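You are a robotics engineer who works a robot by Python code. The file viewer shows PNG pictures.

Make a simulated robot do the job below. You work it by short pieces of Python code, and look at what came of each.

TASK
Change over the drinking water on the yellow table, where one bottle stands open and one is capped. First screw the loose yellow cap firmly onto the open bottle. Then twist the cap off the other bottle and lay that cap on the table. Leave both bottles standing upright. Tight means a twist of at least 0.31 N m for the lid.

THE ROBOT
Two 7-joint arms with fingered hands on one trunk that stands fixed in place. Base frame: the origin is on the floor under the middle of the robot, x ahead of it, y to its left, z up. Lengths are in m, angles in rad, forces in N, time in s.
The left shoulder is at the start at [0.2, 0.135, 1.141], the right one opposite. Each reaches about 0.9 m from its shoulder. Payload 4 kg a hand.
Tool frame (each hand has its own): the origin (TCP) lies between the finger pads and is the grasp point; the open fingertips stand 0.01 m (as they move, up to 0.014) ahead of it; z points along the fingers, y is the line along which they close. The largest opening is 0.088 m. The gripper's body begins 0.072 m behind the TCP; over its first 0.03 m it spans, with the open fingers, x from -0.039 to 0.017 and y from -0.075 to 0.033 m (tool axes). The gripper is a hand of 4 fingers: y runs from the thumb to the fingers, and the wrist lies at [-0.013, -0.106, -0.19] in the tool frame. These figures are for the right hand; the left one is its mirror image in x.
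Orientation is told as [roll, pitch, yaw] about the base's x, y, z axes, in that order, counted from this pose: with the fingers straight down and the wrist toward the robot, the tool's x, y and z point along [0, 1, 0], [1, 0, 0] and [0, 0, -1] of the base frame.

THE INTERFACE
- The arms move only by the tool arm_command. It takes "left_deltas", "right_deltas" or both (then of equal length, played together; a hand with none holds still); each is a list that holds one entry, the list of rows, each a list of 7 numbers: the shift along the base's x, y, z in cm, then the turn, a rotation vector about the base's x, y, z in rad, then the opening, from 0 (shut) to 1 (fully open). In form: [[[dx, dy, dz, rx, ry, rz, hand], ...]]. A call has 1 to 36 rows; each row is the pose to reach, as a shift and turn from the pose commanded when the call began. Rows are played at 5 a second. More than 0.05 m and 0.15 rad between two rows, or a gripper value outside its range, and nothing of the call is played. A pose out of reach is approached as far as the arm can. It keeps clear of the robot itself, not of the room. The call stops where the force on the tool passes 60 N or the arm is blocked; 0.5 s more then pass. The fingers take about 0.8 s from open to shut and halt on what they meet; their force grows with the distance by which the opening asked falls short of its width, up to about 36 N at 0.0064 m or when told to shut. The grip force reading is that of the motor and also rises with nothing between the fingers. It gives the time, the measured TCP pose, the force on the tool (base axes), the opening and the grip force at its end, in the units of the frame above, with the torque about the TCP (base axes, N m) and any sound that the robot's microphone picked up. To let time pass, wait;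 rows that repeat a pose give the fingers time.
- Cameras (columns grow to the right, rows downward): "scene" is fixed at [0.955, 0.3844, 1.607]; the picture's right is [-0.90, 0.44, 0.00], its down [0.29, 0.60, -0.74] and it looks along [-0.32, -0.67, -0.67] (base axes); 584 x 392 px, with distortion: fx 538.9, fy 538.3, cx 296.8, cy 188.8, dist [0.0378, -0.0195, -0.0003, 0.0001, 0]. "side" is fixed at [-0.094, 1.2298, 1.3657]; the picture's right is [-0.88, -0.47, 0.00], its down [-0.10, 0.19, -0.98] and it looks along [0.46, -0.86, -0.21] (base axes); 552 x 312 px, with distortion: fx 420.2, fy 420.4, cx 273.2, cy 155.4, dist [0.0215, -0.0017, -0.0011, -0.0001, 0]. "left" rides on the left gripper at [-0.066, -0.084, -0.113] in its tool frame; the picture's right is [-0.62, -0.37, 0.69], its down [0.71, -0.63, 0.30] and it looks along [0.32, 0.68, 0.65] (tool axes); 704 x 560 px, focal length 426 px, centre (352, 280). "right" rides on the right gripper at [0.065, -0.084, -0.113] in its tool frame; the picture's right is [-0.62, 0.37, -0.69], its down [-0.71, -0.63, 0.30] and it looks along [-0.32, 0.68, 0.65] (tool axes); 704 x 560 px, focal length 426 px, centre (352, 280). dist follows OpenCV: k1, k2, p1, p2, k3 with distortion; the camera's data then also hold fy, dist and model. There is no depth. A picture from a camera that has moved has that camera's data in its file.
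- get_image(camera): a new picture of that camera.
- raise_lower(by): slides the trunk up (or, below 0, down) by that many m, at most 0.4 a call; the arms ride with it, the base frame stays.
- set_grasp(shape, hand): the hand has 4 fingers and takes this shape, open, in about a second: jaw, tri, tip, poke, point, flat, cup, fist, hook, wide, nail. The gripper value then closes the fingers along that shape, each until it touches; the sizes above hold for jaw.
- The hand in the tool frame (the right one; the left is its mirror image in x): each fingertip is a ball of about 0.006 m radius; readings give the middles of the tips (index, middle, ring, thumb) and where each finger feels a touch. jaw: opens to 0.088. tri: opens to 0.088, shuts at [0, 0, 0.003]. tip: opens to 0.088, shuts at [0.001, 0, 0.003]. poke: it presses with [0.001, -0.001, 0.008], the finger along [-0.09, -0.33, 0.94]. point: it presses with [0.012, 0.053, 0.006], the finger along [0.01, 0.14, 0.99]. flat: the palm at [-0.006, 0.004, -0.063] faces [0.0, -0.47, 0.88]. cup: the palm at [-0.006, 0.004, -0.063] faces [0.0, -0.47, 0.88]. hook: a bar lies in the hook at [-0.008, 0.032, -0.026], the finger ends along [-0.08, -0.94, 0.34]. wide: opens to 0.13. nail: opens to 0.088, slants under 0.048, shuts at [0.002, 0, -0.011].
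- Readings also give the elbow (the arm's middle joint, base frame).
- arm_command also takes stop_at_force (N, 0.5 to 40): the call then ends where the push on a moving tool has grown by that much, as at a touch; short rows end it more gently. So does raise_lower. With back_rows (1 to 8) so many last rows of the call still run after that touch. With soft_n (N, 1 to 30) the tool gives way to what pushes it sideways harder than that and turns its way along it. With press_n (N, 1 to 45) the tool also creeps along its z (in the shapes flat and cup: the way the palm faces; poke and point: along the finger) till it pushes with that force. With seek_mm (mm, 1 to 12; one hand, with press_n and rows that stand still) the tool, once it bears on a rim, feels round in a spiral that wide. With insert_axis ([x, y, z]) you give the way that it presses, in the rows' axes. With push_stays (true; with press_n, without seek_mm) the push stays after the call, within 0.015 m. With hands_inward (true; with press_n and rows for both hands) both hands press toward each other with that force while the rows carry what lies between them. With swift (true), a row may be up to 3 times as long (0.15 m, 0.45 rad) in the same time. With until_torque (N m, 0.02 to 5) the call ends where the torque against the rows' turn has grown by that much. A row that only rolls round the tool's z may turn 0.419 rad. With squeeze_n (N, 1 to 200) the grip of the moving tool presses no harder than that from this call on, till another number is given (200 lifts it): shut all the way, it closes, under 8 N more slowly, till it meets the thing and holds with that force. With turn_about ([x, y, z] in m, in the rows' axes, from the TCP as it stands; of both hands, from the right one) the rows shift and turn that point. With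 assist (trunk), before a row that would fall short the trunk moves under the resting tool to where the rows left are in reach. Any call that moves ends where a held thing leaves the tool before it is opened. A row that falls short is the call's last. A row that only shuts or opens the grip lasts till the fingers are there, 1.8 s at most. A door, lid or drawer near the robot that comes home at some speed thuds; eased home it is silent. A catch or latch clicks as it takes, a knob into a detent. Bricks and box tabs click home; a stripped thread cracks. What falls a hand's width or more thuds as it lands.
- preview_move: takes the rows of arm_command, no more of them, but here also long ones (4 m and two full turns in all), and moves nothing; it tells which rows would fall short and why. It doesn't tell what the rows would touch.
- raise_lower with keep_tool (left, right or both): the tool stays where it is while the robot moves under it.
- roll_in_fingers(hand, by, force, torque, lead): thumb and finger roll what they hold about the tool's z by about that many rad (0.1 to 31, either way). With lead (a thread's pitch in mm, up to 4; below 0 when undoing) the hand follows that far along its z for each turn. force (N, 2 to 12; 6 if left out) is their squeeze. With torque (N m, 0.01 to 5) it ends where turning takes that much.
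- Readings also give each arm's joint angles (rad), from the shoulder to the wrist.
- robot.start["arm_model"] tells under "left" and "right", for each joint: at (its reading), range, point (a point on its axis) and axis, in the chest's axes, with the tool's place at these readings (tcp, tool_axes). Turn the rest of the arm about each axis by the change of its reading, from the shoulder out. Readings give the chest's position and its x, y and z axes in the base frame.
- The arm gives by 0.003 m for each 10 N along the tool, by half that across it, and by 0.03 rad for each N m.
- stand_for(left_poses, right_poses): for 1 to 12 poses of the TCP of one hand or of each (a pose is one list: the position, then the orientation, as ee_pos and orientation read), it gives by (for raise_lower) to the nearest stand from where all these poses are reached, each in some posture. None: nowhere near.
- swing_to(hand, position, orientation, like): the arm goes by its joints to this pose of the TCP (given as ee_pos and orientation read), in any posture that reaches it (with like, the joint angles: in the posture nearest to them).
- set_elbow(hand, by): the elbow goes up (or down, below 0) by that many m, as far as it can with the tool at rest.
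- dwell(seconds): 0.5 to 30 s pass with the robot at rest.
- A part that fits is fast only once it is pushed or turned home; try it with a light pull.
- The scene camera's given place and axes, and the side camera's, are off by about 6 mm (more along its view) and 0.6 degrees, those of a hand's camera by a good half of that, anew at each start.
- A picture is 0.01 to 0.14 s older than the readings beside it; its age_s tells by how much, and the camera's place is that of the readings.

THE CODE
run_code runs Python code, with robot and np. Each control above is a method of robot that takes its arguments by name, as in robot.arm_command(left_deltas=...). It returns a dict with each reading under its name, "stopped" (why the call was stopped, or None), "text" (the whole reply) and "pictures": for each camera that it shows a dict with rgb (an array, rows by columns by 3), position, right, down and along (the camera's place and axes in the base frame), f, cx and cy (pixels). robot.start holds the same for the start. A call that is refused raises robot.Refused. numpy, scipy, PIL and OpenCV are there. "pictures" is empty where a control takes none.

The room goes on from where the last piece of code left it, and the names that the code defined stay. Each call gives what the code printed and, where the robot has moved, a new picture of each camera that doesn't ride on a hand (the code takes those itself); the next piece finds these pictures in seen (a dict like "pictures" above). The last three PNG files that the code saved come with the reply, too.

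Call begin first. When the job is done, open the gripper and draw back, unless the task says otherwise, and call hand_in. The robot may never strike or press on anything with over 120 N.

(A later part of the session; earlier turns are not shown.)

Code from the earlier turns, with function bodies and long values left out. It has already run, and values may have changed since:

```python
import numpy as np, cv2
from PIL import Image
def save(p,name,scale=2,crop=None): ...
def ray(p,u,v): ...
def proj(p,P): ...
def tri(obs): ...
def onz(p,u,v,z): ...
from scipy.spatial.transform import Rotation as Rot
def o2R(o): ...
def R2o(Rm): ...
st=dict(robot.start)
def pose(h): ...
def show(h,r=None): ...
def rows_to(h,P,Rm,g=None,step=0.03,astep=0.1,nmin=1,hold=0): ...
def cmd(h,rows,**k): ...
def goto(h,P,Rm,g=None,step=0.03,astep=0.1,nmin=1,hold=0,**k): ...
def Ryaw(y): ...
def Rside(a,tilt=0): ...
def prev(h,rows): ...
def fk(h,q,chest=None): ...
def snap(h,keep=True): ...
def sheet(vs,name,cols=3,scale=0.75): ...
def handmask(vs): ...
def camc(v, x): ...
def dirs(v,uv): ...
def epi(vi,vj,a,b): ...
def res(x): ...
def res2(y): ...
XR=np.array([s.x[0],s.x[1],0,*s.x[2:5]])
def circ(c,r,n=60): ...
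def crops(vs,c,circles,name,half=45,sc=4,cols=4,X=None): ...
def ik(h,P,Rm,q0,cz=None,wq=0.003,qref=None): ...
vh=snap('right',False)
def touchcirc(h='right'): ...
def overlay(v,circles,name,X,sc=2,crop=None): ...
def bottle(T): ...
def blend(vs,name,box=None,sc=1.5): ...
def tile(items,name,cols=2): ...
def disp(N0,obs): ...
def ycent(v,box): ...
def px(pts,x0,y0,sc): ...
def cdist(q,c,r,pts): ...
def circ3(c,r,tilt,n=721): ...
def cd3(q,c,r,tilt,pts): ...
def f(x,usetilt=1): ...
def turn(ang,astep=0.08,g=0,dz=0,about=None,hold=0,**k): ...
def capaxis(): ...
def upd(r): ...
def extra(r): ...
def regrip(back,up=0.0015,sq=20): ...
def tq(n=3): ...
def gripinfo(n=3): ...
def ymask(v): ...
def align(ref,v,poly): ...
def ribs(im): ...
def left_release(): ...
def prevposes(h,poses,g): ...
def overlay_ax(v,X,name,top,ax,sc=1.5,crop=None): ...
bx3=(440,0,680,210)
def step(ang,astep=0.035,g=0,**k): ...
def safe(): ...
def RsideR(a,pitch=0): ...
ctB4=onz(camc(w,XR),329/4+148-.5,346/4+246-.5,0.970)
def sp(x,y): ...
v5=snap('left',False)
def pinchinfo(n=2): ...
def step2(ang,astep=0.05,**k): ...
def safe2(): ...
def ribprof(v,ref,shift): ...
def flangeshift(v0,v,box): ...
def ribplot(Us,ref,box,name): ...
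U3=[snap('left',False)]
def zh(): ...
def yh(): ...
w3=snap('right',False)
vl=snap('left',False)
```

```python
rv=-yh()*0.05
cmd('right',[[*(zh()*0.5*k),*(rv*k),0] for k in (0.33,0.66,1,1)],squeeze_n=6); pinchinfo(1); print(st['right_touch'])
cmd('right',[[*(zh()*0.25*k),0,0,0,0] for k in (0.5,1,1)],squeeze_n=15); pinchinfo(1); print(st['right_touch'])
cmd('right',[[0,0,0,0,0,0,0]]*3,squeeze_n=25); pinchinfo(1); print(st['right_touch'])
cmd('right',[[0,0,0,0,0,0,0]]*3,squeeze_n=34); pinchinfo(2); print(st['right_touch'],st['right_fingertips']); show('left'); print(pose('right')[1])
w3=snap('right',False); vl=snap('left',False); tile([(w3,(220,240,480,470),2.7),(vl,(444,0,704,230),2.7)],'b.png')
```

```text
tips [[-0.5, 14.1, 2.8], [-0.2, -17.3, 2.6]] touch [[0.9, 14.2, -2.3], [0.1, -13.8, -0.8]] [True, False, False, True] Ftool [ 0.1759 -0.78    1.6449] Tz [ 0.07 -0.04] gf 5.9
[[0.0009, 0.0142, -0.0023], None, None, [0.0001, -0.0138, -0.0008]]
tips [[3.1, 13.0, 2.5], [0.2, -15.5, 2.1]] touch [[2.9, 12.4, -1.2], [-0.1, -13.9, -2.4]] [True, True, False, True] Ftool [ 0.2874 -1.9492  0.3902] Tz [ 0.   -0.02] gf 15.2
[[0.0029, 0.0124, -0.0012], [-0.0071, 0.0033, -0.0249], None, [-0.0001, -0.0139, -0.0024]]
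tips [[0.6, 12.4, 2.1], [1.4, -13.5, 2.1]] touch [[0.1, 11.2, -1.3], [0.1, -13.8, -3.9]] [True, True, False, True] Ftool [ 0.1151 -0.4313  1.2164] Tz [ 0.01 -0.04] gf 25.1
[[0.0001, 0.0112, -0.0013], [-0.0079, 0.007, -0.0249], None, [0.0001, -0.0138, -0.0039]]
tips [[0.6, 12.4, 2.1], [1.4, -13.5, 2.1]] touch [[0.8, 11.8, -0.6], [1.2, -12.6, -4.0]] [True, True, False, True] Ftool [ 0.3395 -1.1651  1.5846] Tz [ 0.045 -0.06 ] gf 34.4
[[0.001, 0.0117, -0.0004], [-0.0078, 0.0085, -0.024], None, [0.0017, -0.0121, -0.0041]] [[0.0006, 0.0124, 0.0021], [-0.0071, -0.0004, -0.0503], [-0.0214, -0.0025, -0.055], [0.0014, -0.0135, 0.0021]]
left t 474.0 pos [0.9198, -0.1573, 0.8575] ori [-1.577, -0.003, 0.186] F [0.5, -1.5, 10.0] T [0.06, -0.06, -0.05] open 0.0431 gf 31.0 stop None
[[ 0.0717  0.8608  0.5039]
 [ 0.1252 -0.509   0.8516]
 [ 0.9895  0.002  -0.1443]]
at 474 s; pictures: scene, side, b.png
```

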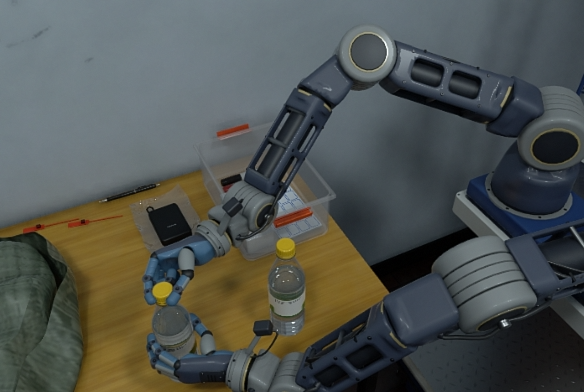

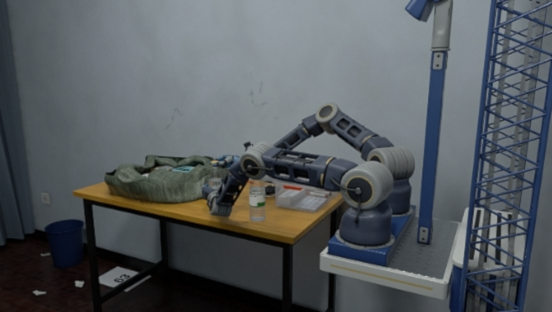

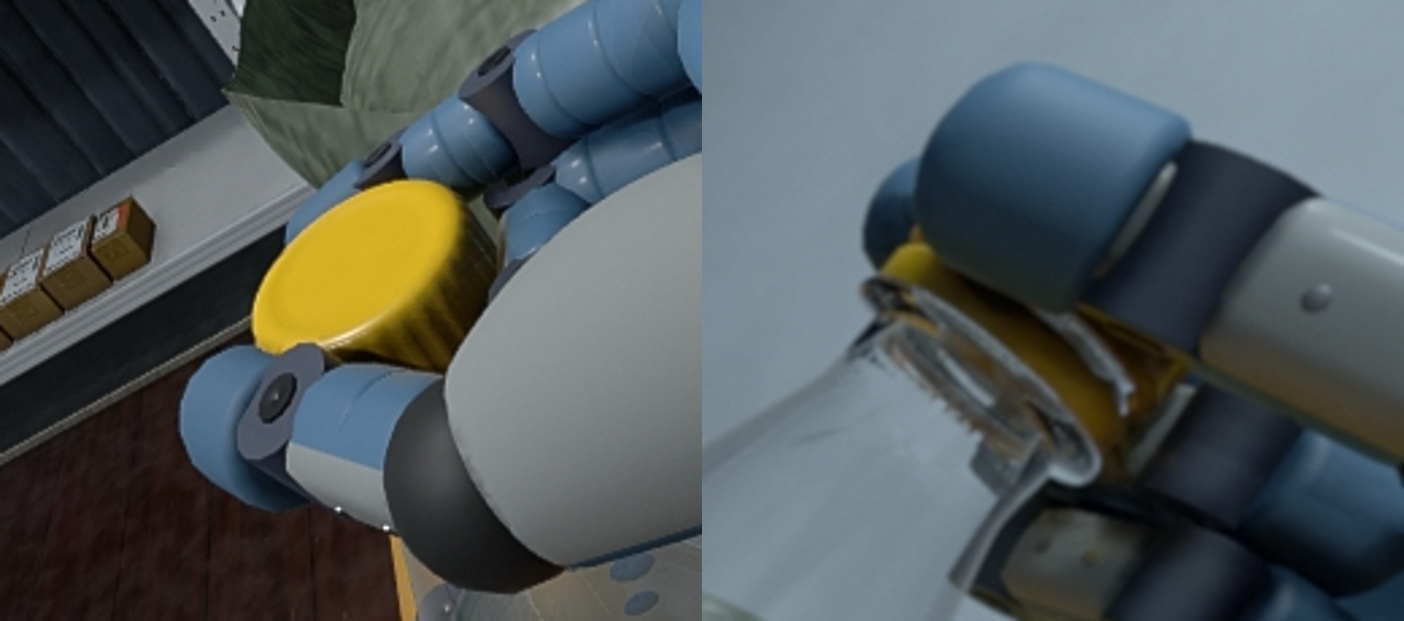

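```python
capT=np.array([0.0,0.0005,-0.011])
def safe3():
    t=st.get('right_touch'); F=np.array(st['right_contact_force'])
    return (not st['stopped']) and t and t[3] is not None and t[0] is not None and np.linalg.norm(F)<12 and abs(t[0][0])<0.0055 and abs(t[3][0])<0.0055
U=[snap('left',False)];UR=[snap('right',False)]; Tm=0
for a in [0.08,0.08,0.07]+[0.05]*9:
    r=step2(a); U.append(snap('left',False)); UR.append(snap('right',False)); T=-st['right_torque'][2]
    if not safe3(): print('UNSAFE'); break
    Tm=max(Tm,T)
    if Tm>0.4 and T<0.7*Tm: print('drop'); break
    if T>1.3: break
show('left'); print(st['right_joint angles'])
tile([(p,(480,20,660,200),2.2) for p in U[-8:]],'b.png',4); tile([(p,(280,280,460,440),2.2) for p in UR[-8:]],'a.png',4)
```

```text
a 1.109 T -0.12 / 0.07 Ft [ 0.6 -1.   1. ] gf 33.6 tips [[0.6, 12.4, 2.1], [1.4, -13.5, 2.1]] touch [[0.4, 11.7, -0.9], [-7.6, 7.2, -24.0], None, [1.4, -12.8, -3.1]] []
a 1.183 T -0.22 / 0.22 Ft [ 1.  -2.   1.4] gf 34.2 tips [[1.5, 11.2, 2.0], [1.9, -13.5, 1.9]] touch [[2.1, 12.2, -1.6], [-8.4, 6.5, -24.9], None, [1.2, -13.6, -5.9]] []
a 1.251 T -0.36 / 0.29 Ft [ 0.6 -0.5  1. ] gf 34.4 tips [[1.5, 11.2, 2.0], [1.9, -13.5, 1.9]] touch [[1.0, 12.1, -2.7], [-8.4, 6.3, -26.4], None, [1.6, -12.6, -6.2]] []
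a 1.302 T -0.36 / 0.33 Ft [ 0.1 -0.7  1.6] gf 33.8 tips [[1.5, 11.2, 2.0], [1.9, -13.5, 1.9]] touch [[0.5, 13.3, -2.8], [-6.6, 6.3, -26.1], None, [2.5, -14.6, -6.8]] []
a 1.351 T -0.42 / 0.38 Ft [ 0.1 -1.5  1.9] gf 34.1 tips [[1.5, 11.2, 2.0], [1.9, -13.5, 1.9]] touch [[1.3, 13.4, -2.5], [-6.8, 5.0, -25.3], None, [2.1, -14.7, -5.9]] []
a 1.397 T -0.43 / 0.36 Ft [ 0.6 -0.8  2.1] gf 34.0 tips [[1.5, 11.2, 2.0], [2.1, -13.0, 1.8]] touch [[0.6, 13.0, -3.1], [-7.1, 4.7, -26.0], None, [2.2, -14.9, -6.3]] []
a 1.442 T -0.59 / 0.52 Ft [ 0.7 -1.1  1.7] gf 34.0 tips [[1.5, 11.2, 2.0], [2.1, -13.0, 1.8]] touch [[1.5, 11.8, -2.8], [-7.6, 8.5, -23.7], None, [2.8, -14.1, -6.4]] []
a 1.496 T -0.62 / 0.55 Ft [ 0.9 -0.5  2.1] gf 33.7 tips [[1.5, 11.2, 2.0], [2.1, -13.0, 1.8]] touch [[0.4, 11.5, -2.0], [-8.0, 9.5, -24.3], None, [1.2, -14.6, -6.3]] []
a 1.540 T -0.61 / 0.54 Ft [-0.1 -0.1  2.3] gf 33.4 tips [[1.5, 11.2, 2.0], [1.2, -14.7, 1.5]] touch [[1.0, 11.4, -1.7], [-8.2, 9.2, -24.8], None, [1.5, -13.4, -4.6]] []
a 1.590 T -0.63 / 0.59 Ft [ 0.7 -1.   2.6] gf 34.3 tips [[1.5, 11.2, 2.0], [1.2, -14.7, 1.5]] touch [[1.0, 11.2, -1.0], [-8.3, 7.9, -24.0], None, [2.7, -13.9, -3.8]] []
a 1.639 T -0.69 / 0.63 Ft [-0.2 -1.   2.1] gf 34.3 tips [[1.5, 11.2, 2.0], [1.2, -14.7, 1.5]] touch [[1.5, 11.3, 0.1], [-7.9, 8.3, -24.7], None, [1.8, -13.9, -4.9]] []
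a 1.688 T -0.72 / 0.62 Ft [ 0.3 -2.1  2.4] gf 34.3 tips [[1.5, 11.2, 2.0], [1.2, -14.7, 1.5]] touch [[0.7, 12.2, -2.1], [-8.5, 7.3, -24.5], None, [1.9, -13.0, -5.6]] []
left t 481.5 pos [0.9218, -0.1591, 0.8576] ori [-1.578, 0.0, 0.205] F [0.2, -4.4, 10.0] T [-0.01, 0.04, 0.62] open 0.0431 gf 30.9 stop None
[0.449, 1.445, 0.531, 0.555, 1.021, 1.182, -0.428]
at 482 s; pictures: scene, side, b.png, a.png
```

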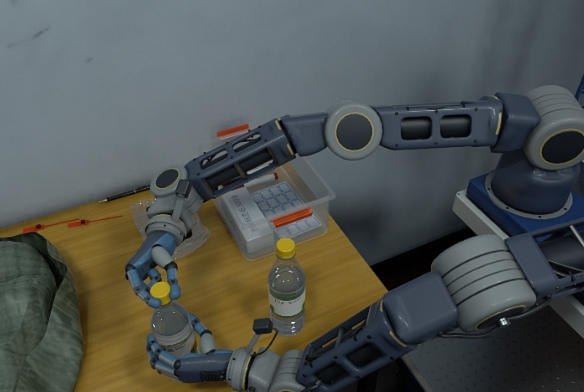

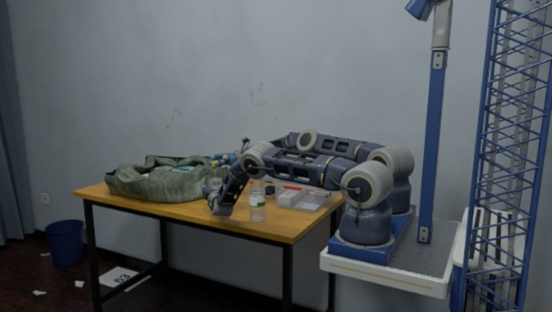

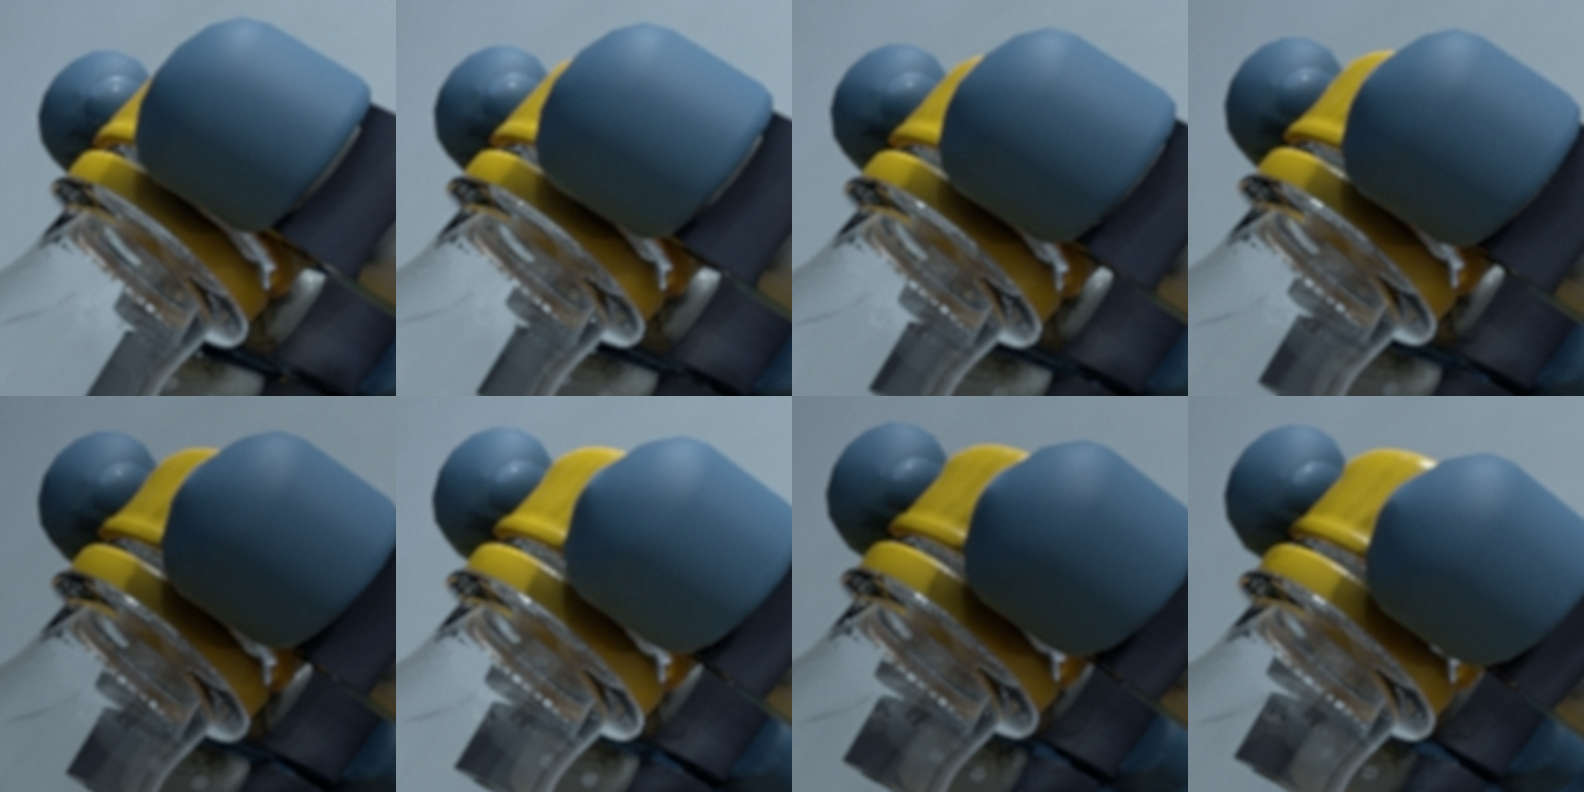

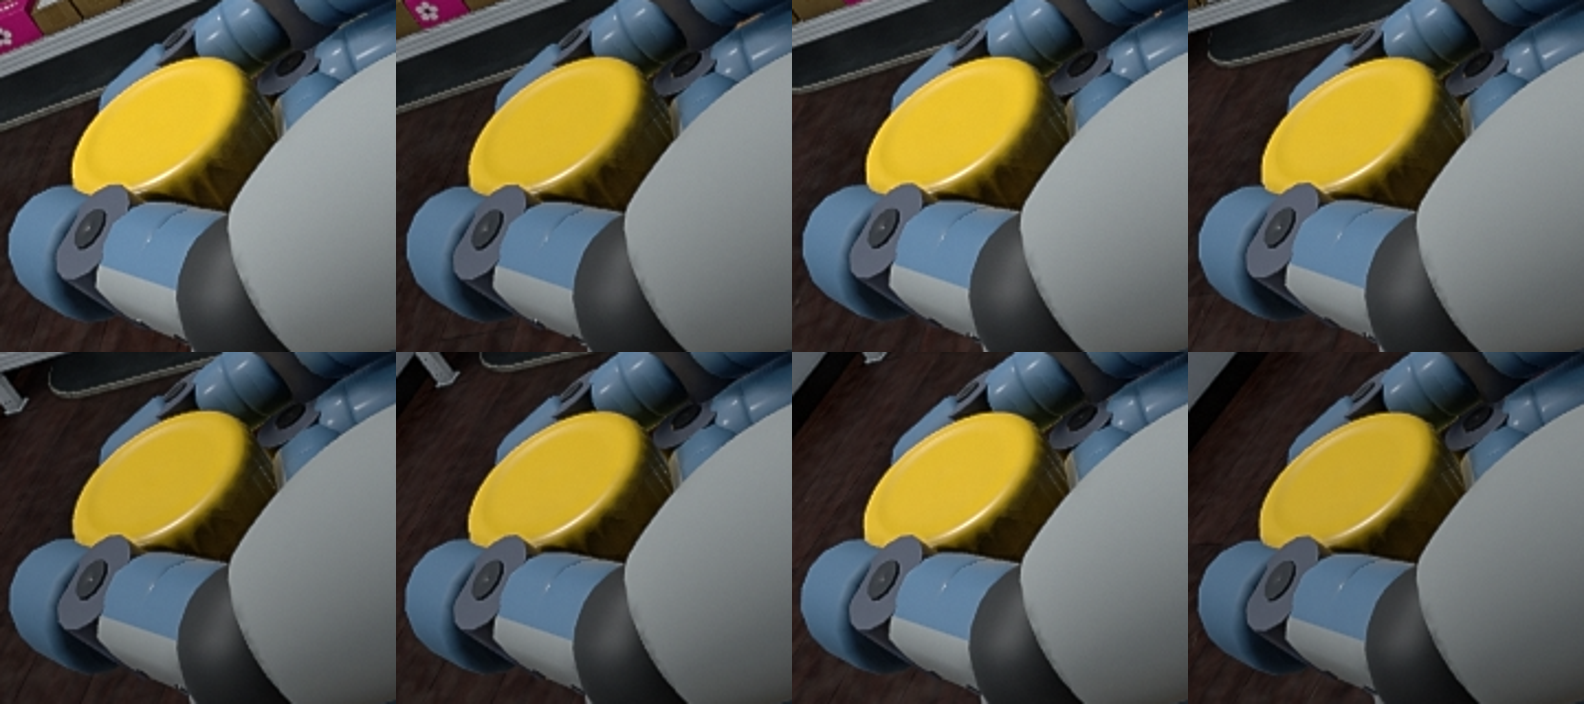

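```python
def enh(v,box,sc,gain=2.2):
    a=np.asarray(v['rgb'])[box[1]:box[3],box[0]:box[2]].astype(np.float32); g=a[...,:2].mean(2); g=cv2.resize(g,None,fx=sc,fy=sc,interpolation=cv2.INTER_CUBIC)
    h_=(g-cv2.GaussianBlur(g,(0,0),3*sc))/(cv2.GaussianBlur(g,(0,0),3*sc)+15)
    return np.clip(128+h_*400*gain/2.2,0,255).astype(np.uint8)
def grid(ims,name,cols):
    h_,w_=ims[0].shape[:2]; o=np.zeros((h_*((len(ims)+cols-1)//cols),w_*cols),np.uint8)
    for i,im in enumerate(ims): o[h_*(i//cols):h_*(i//cols+1),w_*(i%cols):w_*(i%cols+1)]=im
    Image.fromarray(o).save(name)
grid([enh(v_,(335,325,415,385),5,4) for v_ in UR[1:]],'a.png',4)
tile([(p,(260,260,480,440),2.2) for p in (U[0],U[4],U[8],U[-1])],'b.png',2)
p,Rm=pose('left'); cB=p+Rm@np.array([0,0.001,0.002])
print(prevposes('left',[(cB+Rot.from_rotvec([0,0,-a]).as_matrix()@(p-cB),Rot.from_rotvec([0,0,-a]).as_matrix()@Rm) for a in (0.1,0.2,0.3,0.4,0.5)],0))
```

```text
left hand would fall short: row 5 (row 5: the arm is stretched; short by 0.002 m and 0.122 rad; the last pose is in reach with the trunk moved by -0.15 m; with assist the robot looks for a place from which the rows are in reach)
left fingertips at the last pose, as now bent (base frame): [[0.95, -0.169, 0.858], [0.951, -0.169, 0.845], [0.952, -0.167, 0.831], [0.891, -0.15, 0.854]]
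at 482 s; pictures: scene, side, a.png, b.png
```

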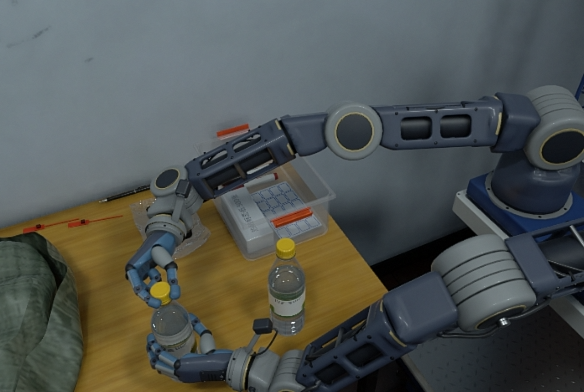

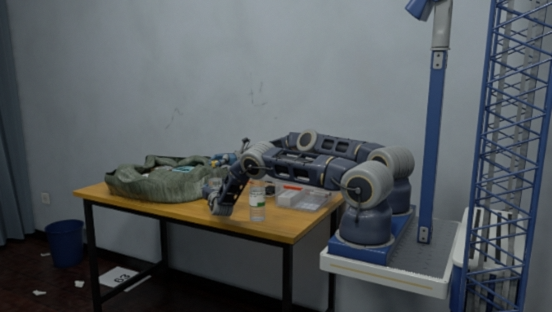

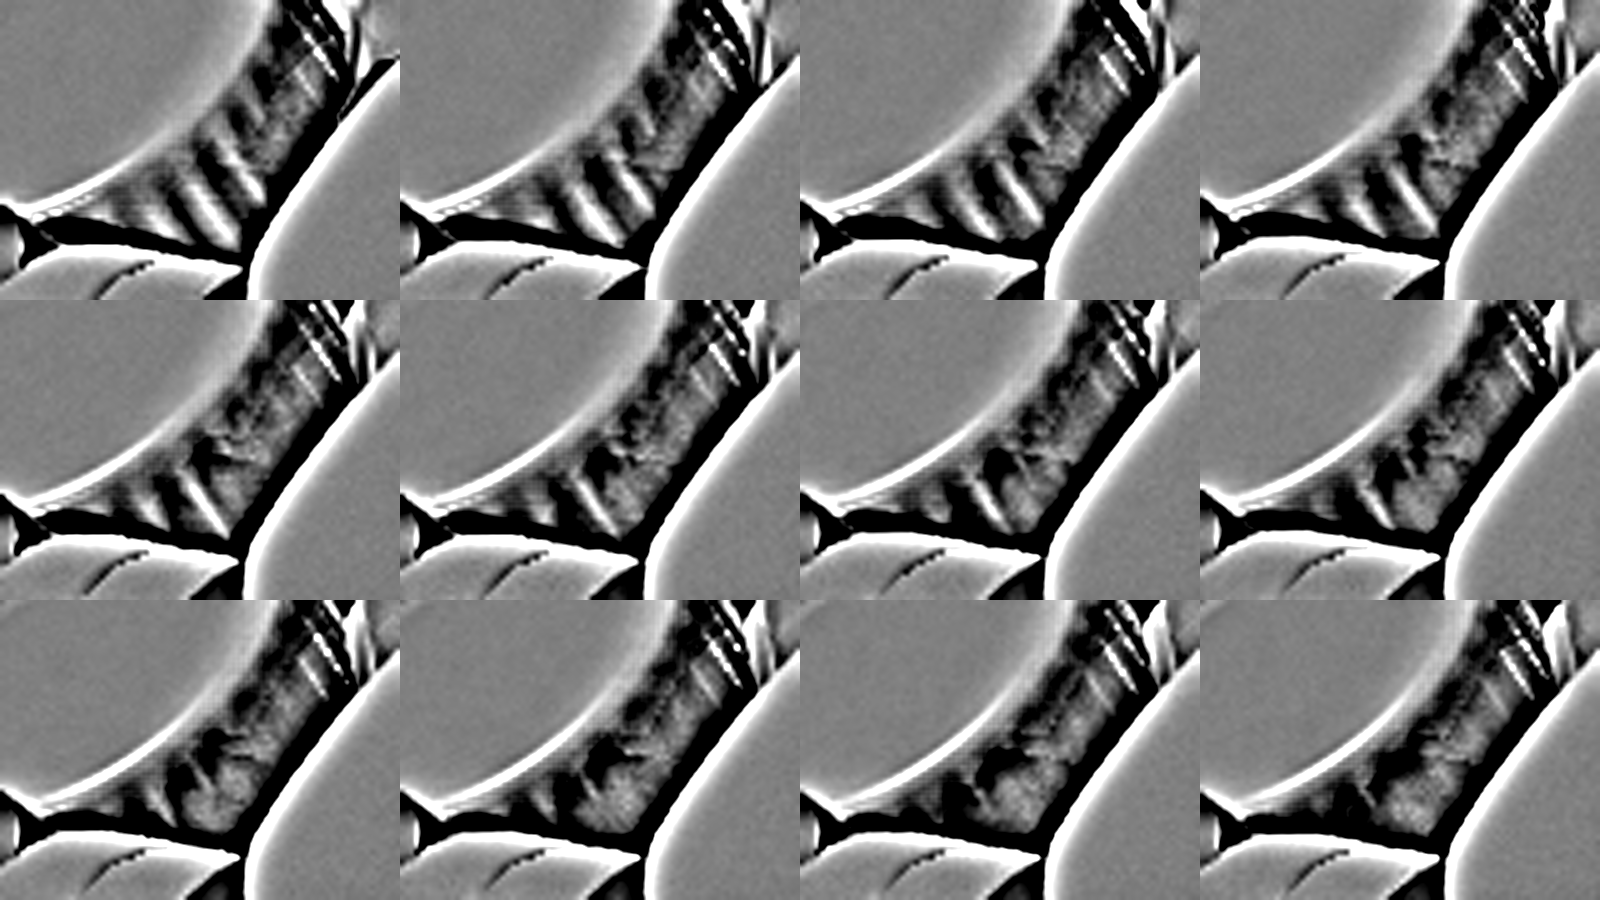

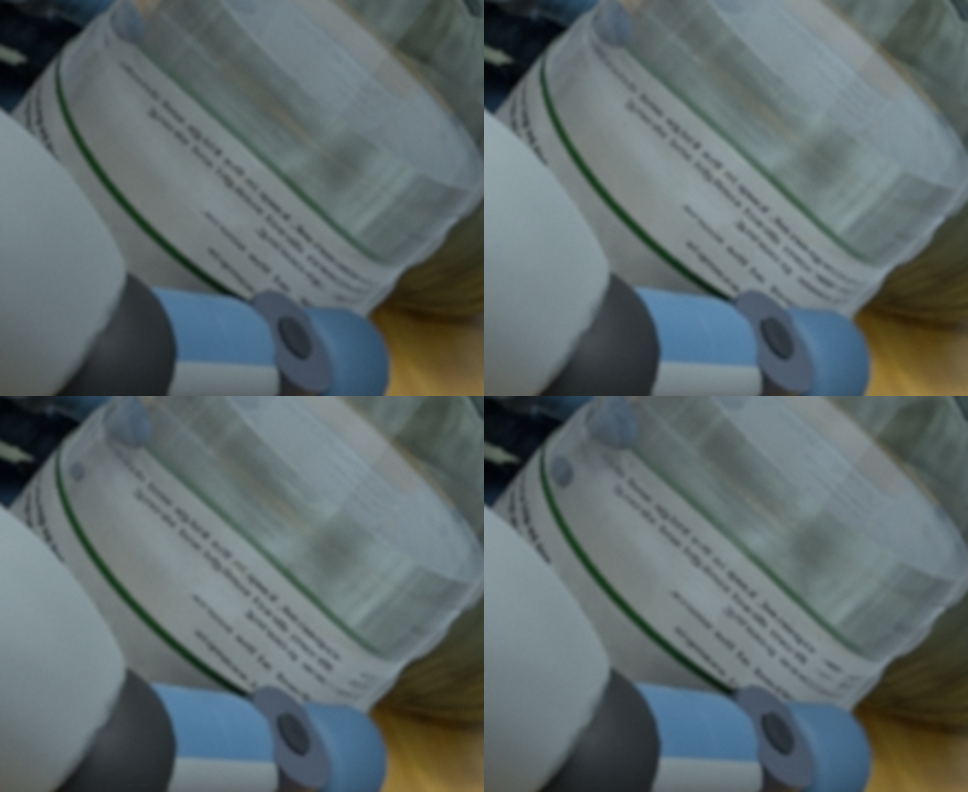

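```python
def stepL(ang,astep=0.05,**k):
    n=int(np.ceil(abs(ang)/astep)); ab=list(map(float,pose('left')[1]@np.array([0,0.0,0.002])))
    r=cmd('left',[[0,0,0,0,0,ang*i/n,0] for i in range(1,n+1)],turn_about=ab,**k)
    t=np.array(st['right_fingertips'])[[0,3]]*1000; tc=st.get('right_touch') or [None]*4
    z=pose('left')[1][:,2]
    print('aL %.3f T %.2f / %.2f Ft'%(np.arctan2(z[1],z[0]),st['right_torque'][2],st['left_torque'][2]),np.round(pose('right')[1].T@st['right_contact_force'],1),'FL',st['left_contact_force'],'gf',st['right_grasp_force'],'touch',[None if x is None else np.round(np.array(x)*1000,1).tolist() for x in tc],extra(r)[1:])
    return r
U4=[snap('left',False)];UR4=[snap('right',False)]
for i in range(7):
    stepL(-0.05); U4.append(snap('left',False)); UR4.append(snap('right',False)); T=-st['right_torque'][2]
    if not safe3(): print('UNSAFE'); break
    Tm=max(Tm,T)
    if T<0.65*Tm: print('drop'); break
grid([enh(v_,(335,325,415,385),5,4) for v_ in UR4],'a.png',4); tile([(p,(480,20,660,200),2.2) for p in U4],'b.png',4)
```

```text
aL -1.410 T -0.68 / 0.66 Ft [ 0.6 -1.2  1.4] FL [0.8, -3.7, 9.6] gf 34.3 touch [[1.3, 12.2, -2.5], [-7.5, 7.5, -26.0], None, [2.1, -15.0, -6.2]] []
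aL -1.461 T -0.74 / 0.72 Ft [ 0.1 -1.   3.2] FL [3.4, -4.0, 9.0] gf 34.5 touch [[0.5, 12.0, -2.1], [-8.1, 6.3, -26.0], None, [1.6, -14.7, -7.1]] []
aL -1.510 T -0.71 / 0.71 Ft [0.5 0.3 2. ] FL [-0.5, -4.3, 9.3] gf 34.0 touch [[0.7, 12.6, -2.1], [-8.9, 6.0, -25.3], None, [2.0, -14.6, -7.1]] []
aL -1.562 T -0.71 / 0.71 Ft [0.4 1.1 2.1] FL [-0.9, -4.6, 8.6] gf 34.1 touch [[0.6, 12.4, -2.6], [-7.0, 6.1, -24.7], None, [2.6, -15.5, -7.1]] []
aL -1.611 T -0.59 / 0.64 Ft [-0.4  0.9  2.9] FL [1.1, -3.4, 9.0] gf 33.8 touch [[1.3, 12.2, -1.1], [-8.2, 6.0, -23.9], None, [2.1, -14.9, -6.6]] []
aL -1.675 T -0.01 / 0.11 Ft [ 0.5 -0.7  2.8] FL [2.3, -4.2, 8.1] gf 34.1 touch [[1.2, 12.2, -1.8], [-8.1, 7.4, -24.8], None, [-0.9, -14.2, -6.2]] []
drop
at 485 s; pictures: scene, side, a.png, b.png
```

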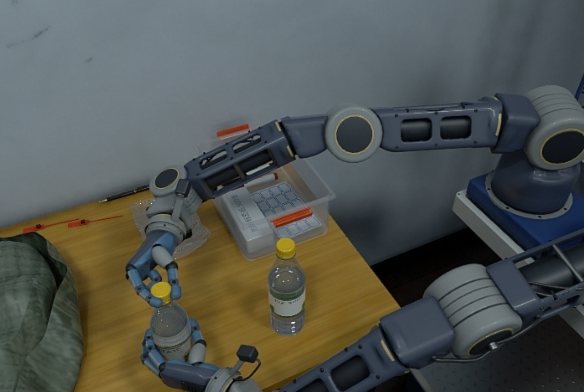

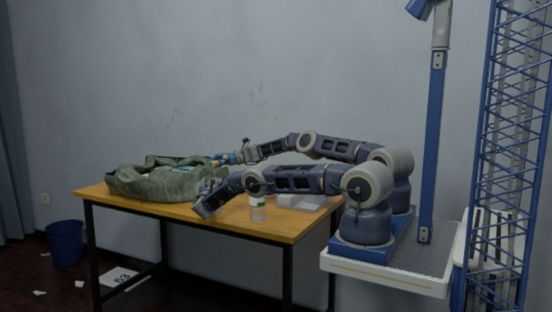

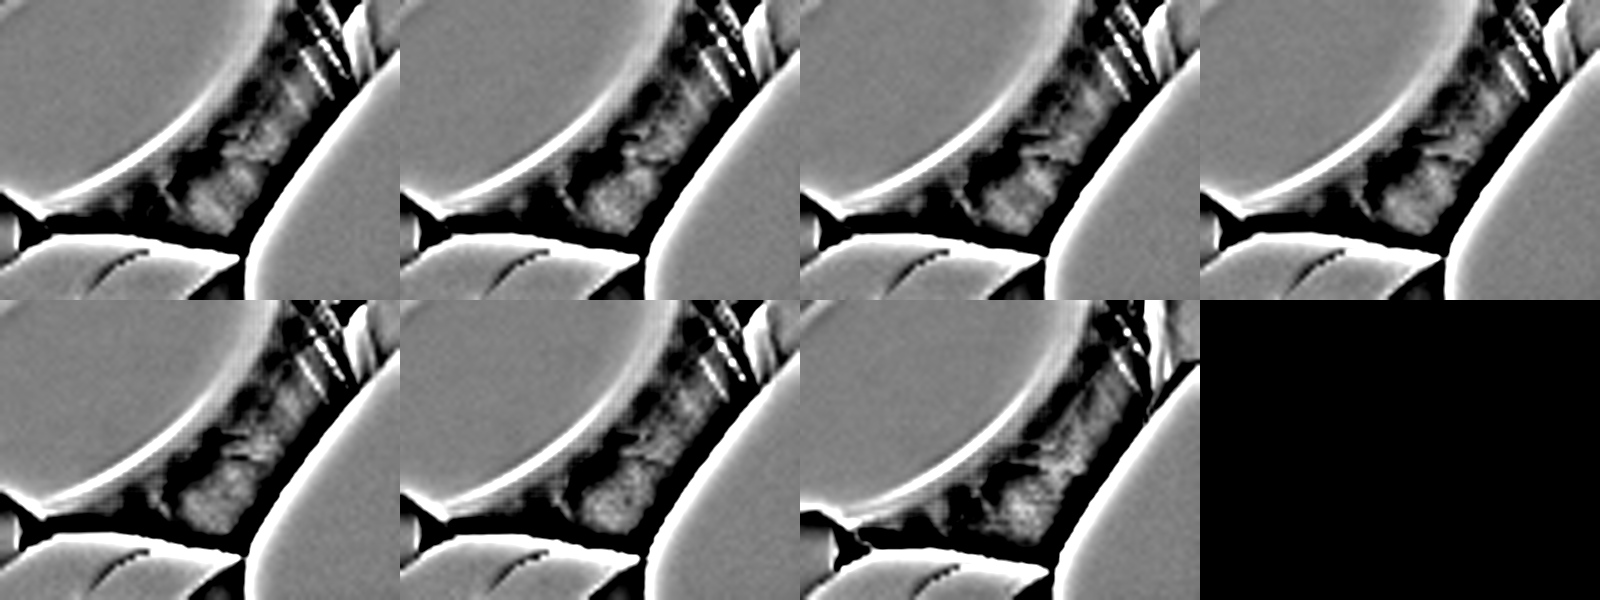

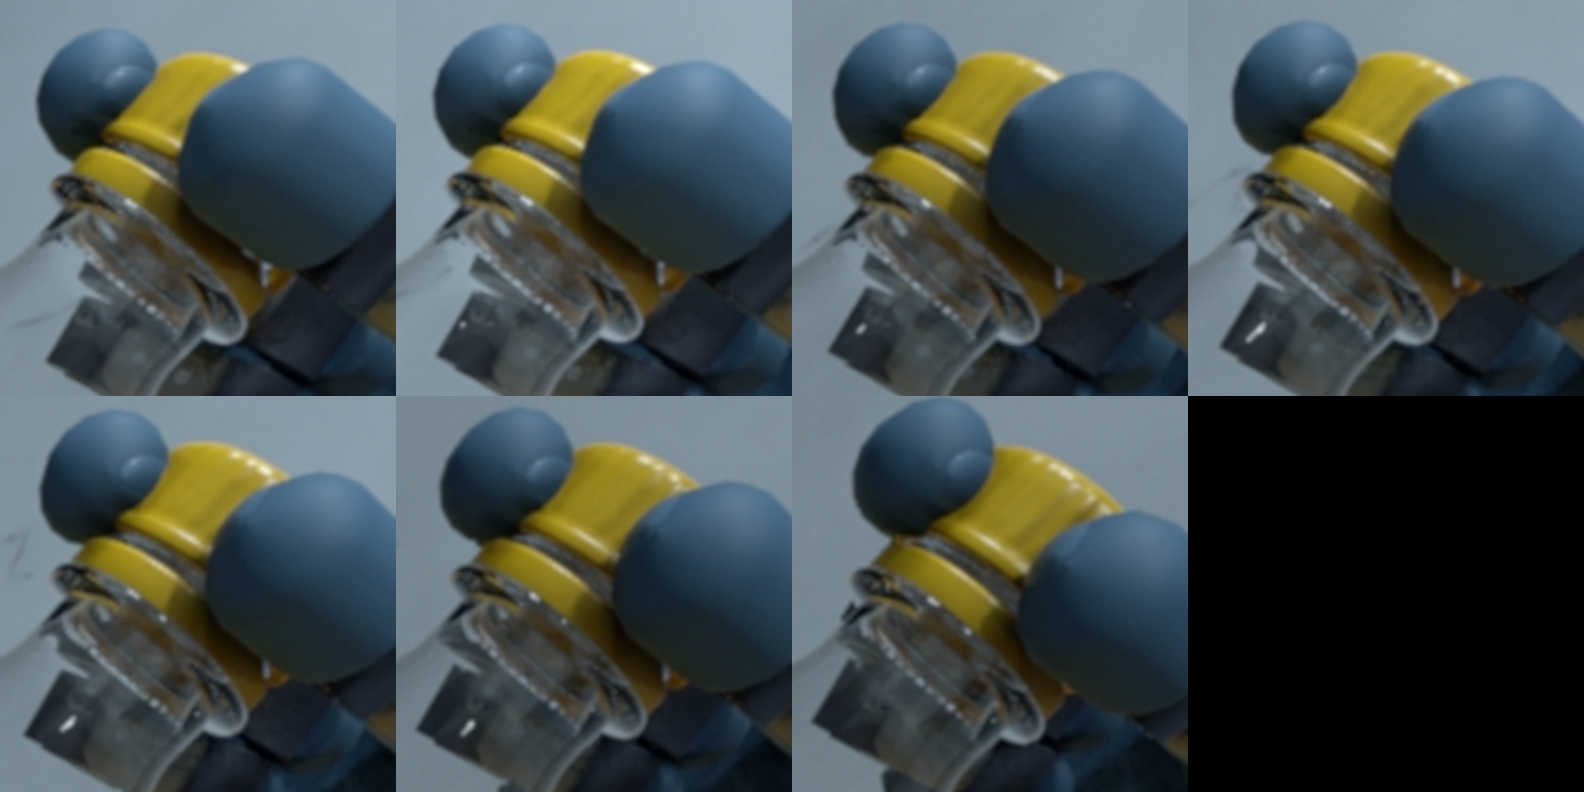

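```python
cmd('right',[[*(-zh()*0.1*k),0,0,0,0] for k in (0.5,1,1)],squeeze_n=15)
cmd('right',[[*(-zh()*0.2*k),0,0,0,0] for k in (0.5,1,1)],squeeze_n=4); show('right')
cmd('right',[[*(-zh()*d_),0,0,0,g] for d_,g in [(0.2,0.3),(0.45,0.4),(0.7,0.5),(0.9,0.6),(1.0,0.65),(1.2,0.65)]]); show('right'); print(st.get('right_touch'))
cmd('right',[[*(-zh()*d_+[0,0,z]),0,0,0,0.65] for d_,z in [(0.6,0),(1.3,0.2),(2,0.6),(2.5,1.5),(3,3),(3,5),(3,7)]],stop_at_force=5); show('right')
stepL(0.3,astep=0.04); show('left')
vl=snap('left',False); tile([(v5,(444,0,704,230),2.7),(vl,(444,0,704,230),2.7)],'b.png')
```

```text
right t 487.2 pos [0.9192, -0.1453, 0.9594] ori [1.421, -0.005, 0.144] F [-1.3, 3.8, 3.3] T [-0.02, 0.01, -0.04] open 0.0171 gf 4.2 stop None
right t 488.8 pos [0.921, -0.1587, 0.9579] ori [1.421, -0.005, 0.141] F [0.1, 0.6, 0.4] T [0.01, -0.01, -0.04] open 0.0554 gf 0.1 stop None
None
right t 489.4 pos [0.9207, -0.163, 0.9592] ori [1.423, -0.006, 0.137] F [0.2, -0.6, -0.5] T [0.01, 0.0, -0.04] open 0.0554 gf 0.0 stop None
aL -1.387 T -0.01 / -0.09 Ft [0.4 0.4 0.8] FL [1.4, -1.6, 7.8] gf 0.1 touch [None, None, None, None] []
left t 491.4 pos [0.9201, -0.1575, 0.8573] ori [-1.575, -0.01, 0.184] F [1.4, -1.6, 7.8] T [-0.02, -0.06, -0.09] open 0.0433 gf 31.3 stop None
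at 491 s; pictures: scene, side, b.png
```

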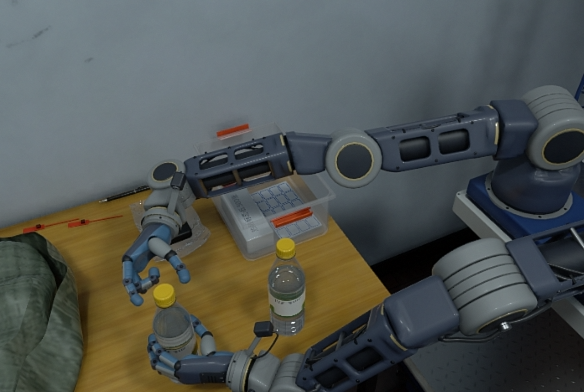

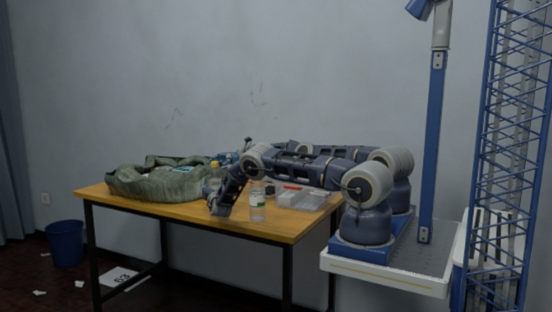

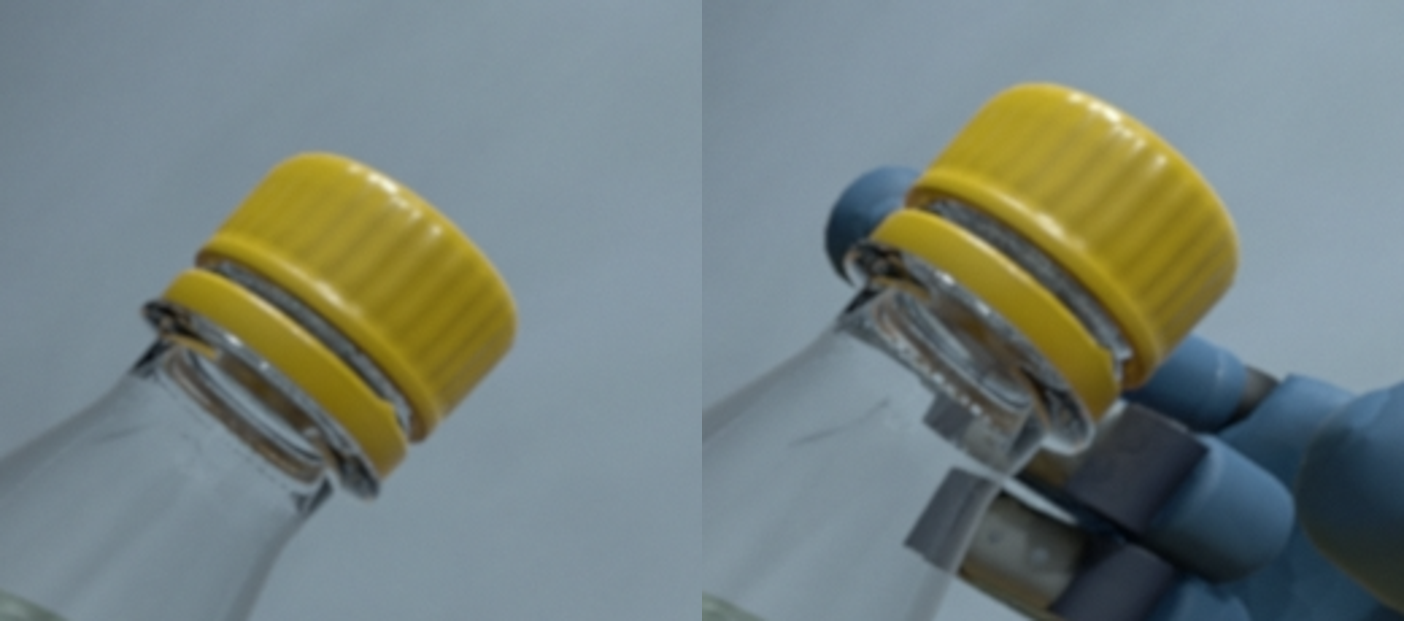

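```python
p,Rm=pose('right')
goto('right',p+[-0.006,-0.008,0.0],RsideR(1.5,0.14),g=0.65,step=0.003,astep=0.04,stop_at_force=4); print(st.get('right_touch'))
goto('right',[0.905,-0.19,0.975],RsideR(1.3,0.14),g=0.65,step=0.005,astep=0.05,stop_at_force=4); print(st.get('right_touch'))
goto('right',[0.88,-0.21,1.08],RsideR(1.3,0.1),g=0.65,step=0.02)
rows=rows_to('right',[0.87,-0.19,1.08],Ryaw(0.2),0.65,0.02,0.08,hold=1); print(prev('right',rows))
r=cmd('right',rows); show('right'); print(st['right_joint angles'],extra(r))
upd(robot.set_grasp(shape='tri',hand='right'))
for sq in (18,10,5):
    cmd('left',[[0,0,0.12,0,0,0,0]]*3,squeeze_n=sq)
cmd('left',[[0,0,0,0,0,0,g] for g in (0.64,0.67,0.69,0.71,0.73,0.76,0.8,0.85,0.85,0.85)]); show('left'); print(st.get('left_touch'))
goto('right',[0.895,-0.165,1.02],Ryaw(0.0),g=0.55,step=0.015,hold=2)
v6=snap('left',False); print(ycent(v6,bx3),ycent(v5,bx3)); w=snap('right',False)
crops([w],ctB4,[(ctB4,0.0145)],'a.png',half=75,sc=4,cols=1); blend([v5,v6],'b.png',sc=1.5)
```

```text
right t 493.0 pos [0.915, -0.1725, 0.9594] ori [1.432, -0.001, -0.072] F [0.3, 0.5, 0.2] T [-0.02, 0.01, -0.02] open 0.0554 gf 0.1 stop None
None
right t 494.7 pos [0.9048, -0.1888, 0.9754] ori [1.43, 0.0, -0.273] F [-0.8, -0.5, 0.3] T [0.01, 0.0, -0.02] open 0.0554 gf 0.0 stop None
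None
right t 496.3 pos [0.8785, -0.21, 1.0786] ori [1.466, 0.0, -0.267] F [-0.7, -0.1, 0.4] T [0.0, 0.03, -0.05] open 0.0554 gf 0.0 stop None
every row is in reach
right fingertips at the last pose, as now bent (base frame): [[0.906, -0.183, 1.077], [0.87, -0.199, 1.12], [0.87, -0.212, 1.127], [0.836, -0.197, 1.078]]
right t 500.7 pos [0.8697, -0.1913, 1.0818] ori [0.005, 0.003, 0.198] F [0.1, 0.3, -0.2] T [0.0, -0.05, -0.03] open 0.0554 gf 0.0 stop None
[0.195, 0.677, 0.075, 1.093, 0.236, 0.775, -0.466] ["right joints allow a turn about the tool's z of: [1.571, -0.698]"]
left t 507.3 pos [0.92, -0.1567, 0.8561] ori [-1.575, 0.0, 0.188] F [-0.6, -0.2, 1.2] T [-0.03, 0.02, 0.01] open 0.0763 gf 0.1 stop None
None
right t 508.9 pos [0.8955, -0.1644, 1.0184] ori [-0.001, -0.006, 0.003] F [0.4, 1.0, -0.7] T [-0.01, 0.0, 0.0] open 0.0489 gf 0.0 stop None
(array([583.3956,  84.8236]), np.int64(6433)) (array([575.0726, 108.0464]), np.int64(6060))
at 509 s; pictures: scene, side, a.png, b.png
```

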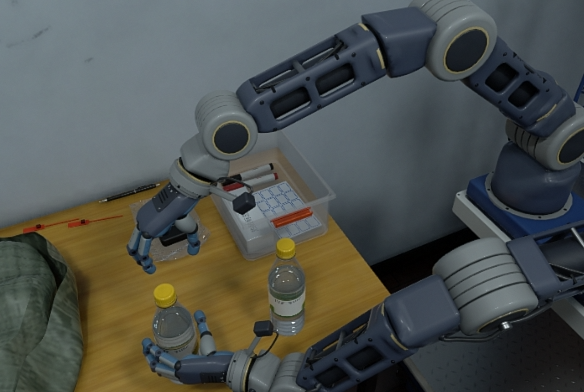

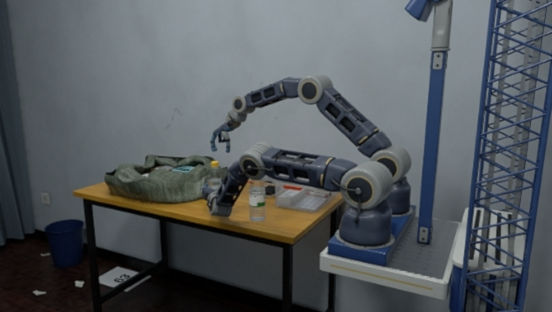

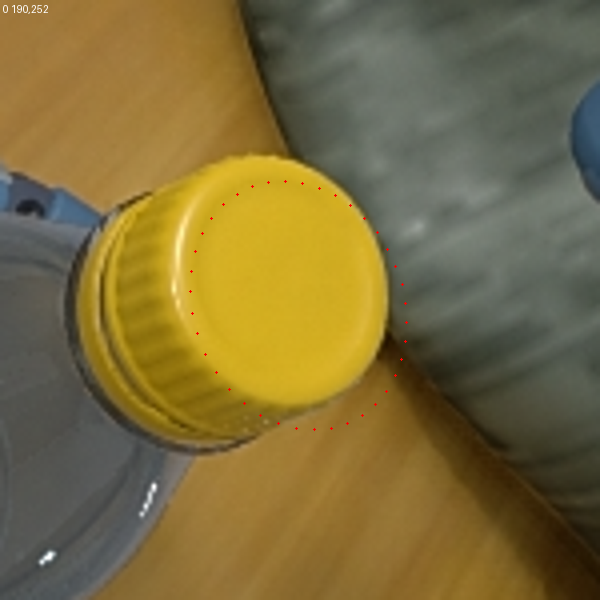

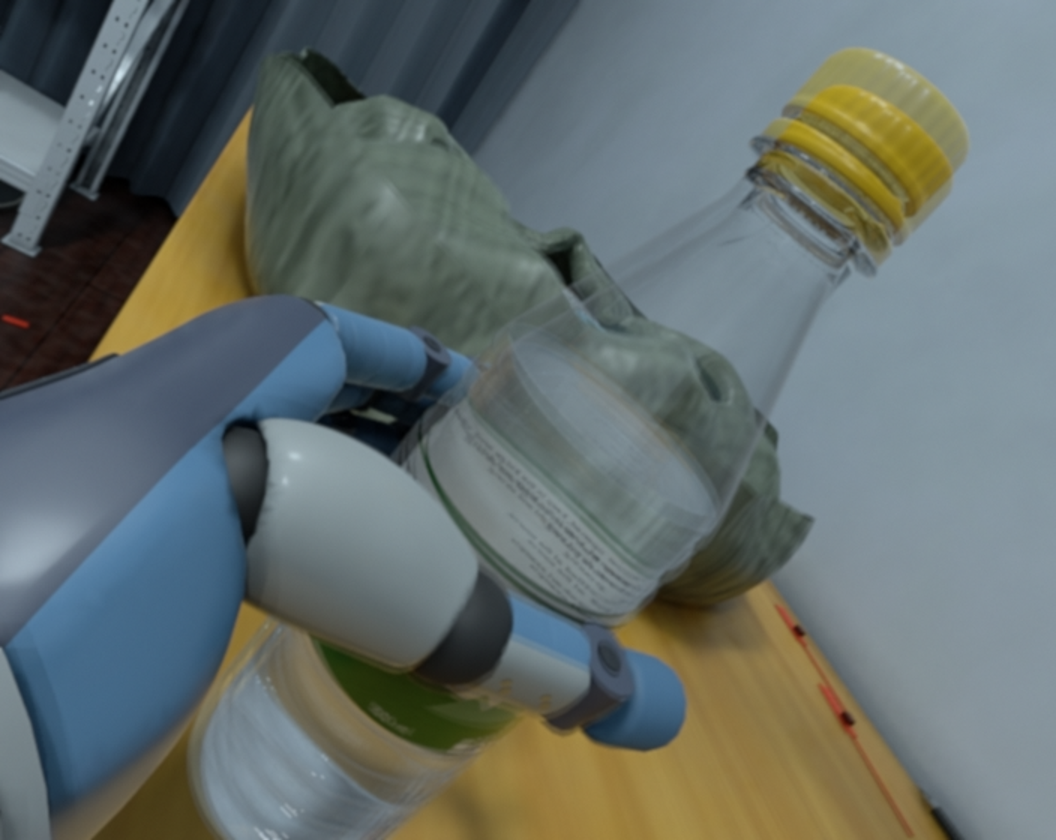

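```python
ctB5=onz(camc(w,XR),280/4+190-.5,281/4+252-.5,0.970); print(ctB5)
Rl=pose('left')[1]; Gl=np.array([*ctB5[:2],0.856])-Rl@np.array([0,0.002,-0.003])
goto('left',Gl,Rl,g=0.85,step=0.003,hold=2); v7=snap('left',False); print(ycent(v7,bx3))
cmd('left',[[0,0,0,0,0,0,g] for g in (0.8,0.76,0.72,0.69,0.66,0.6,0.5,0.5)],squeeze_n=6); print(ycent(snap('left',False),bx3))
for sq in (12,18):
    cmd('left',[[0,0,0,0,0,0,0.0]]*3,squeeze_n=sq); print(ycent(snap('left',False),bx3))
cmd('left',[[0,0,z,0,0,0,0] for z in (-0.1,-0.2,-0.3,-0.3,-0.3)]); show('left'); print(ycent(snap('left',False),bx3))
camT=np.array([0.001,0.003,0]); Rr=Ryaw(-0.7)
goto('right',np.array([*ctB5[:2],1.0])-Rr@camT,Rr,g=0.55,step=0.01,hold=1)
goto('right',np.array([*ctB5[:2],0.9615])-Rr@camT,Rr,g=0.55,step=0.005,hold=2,stop_at_force=3)
w=snap('right',False)
if not st['stopped']:
    cmd('right',[[0,0,0,0,0,0,g] for g in (0.45,0.39,0.34,0.3,0,0,0)],squeeze_n=8); gripinfo()
w3=snap('right',False); vl=snap('left',False)
tile([(vh,(250,280,400,430),4),(w,(250,280,400,430),4),(w3,(250,280,400,430),4),(vl,(450,0,704,220),2.7)],'b.png')
```

```text
[ 0.9211 -0.1495  0.97  ]
left t 509.8 pos [0.9195, -0.154, 0.8556] ori [-1.575, 0.0, 0.188] F [-0.1, -0.2, -0.3] T [-0.02, 0.03, 0.0] open 0.0763 gf 0.1 stop None
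(array([589.3613,  91.8959]), np.int64(6206))
(array([589.1187,  90.4694]), np.int64(6216))
(array([586.781 ,  87.0414]), np.int64(6370))
(array([585.4493,  86.0778]), np.int64(6312))
left t 515.6 pos [0.9199, -0.1539, 0.8543] ori [-1.574, -0.008, 0.188] F [0.0, -1.2, 4.4] T [0.04, -0.09, 0.0] open 0.0524 gf 17.9 stop None
(array([586.7598,  83.9267]), np.int64(6115))
right t 517.6 pos [0.9193, -0.1481, 0.9996] ori [-0.002, 0.007, -0.703] F [0.2, 0.3, 0.5] T [0.0, 0.03, 0.01] open 0.0489 gf 0.0 stop None
right t 519.8 pos [0.9183, -0.1474, 0.9621] ori [0.0, -0.001, -0.701] F [-0.7, 0.1, 0.9] T [-0.01, 0.0, 0.01] open 0.0489 gf 0.1 stop None
tips [[0.0065, 0.0201, 0.0031], [-0.0074, 0.0198, 0.0028], [0.0, -0.0189, 0.0025]] ctr [-0.      0.0011] touch [[0.0048, 0.0158, 0.0032], [-0.0053, 0.0159, 0.0033], [0.0, -0.014, 0.002]] ctr [-0.0004  0.0014] F [ 0.1067  0.3233 -0.0333] Tz [0.0033 0.    ] z 0.962 open 0.0279
at 524 s; pictures: scene, side, b.png
```

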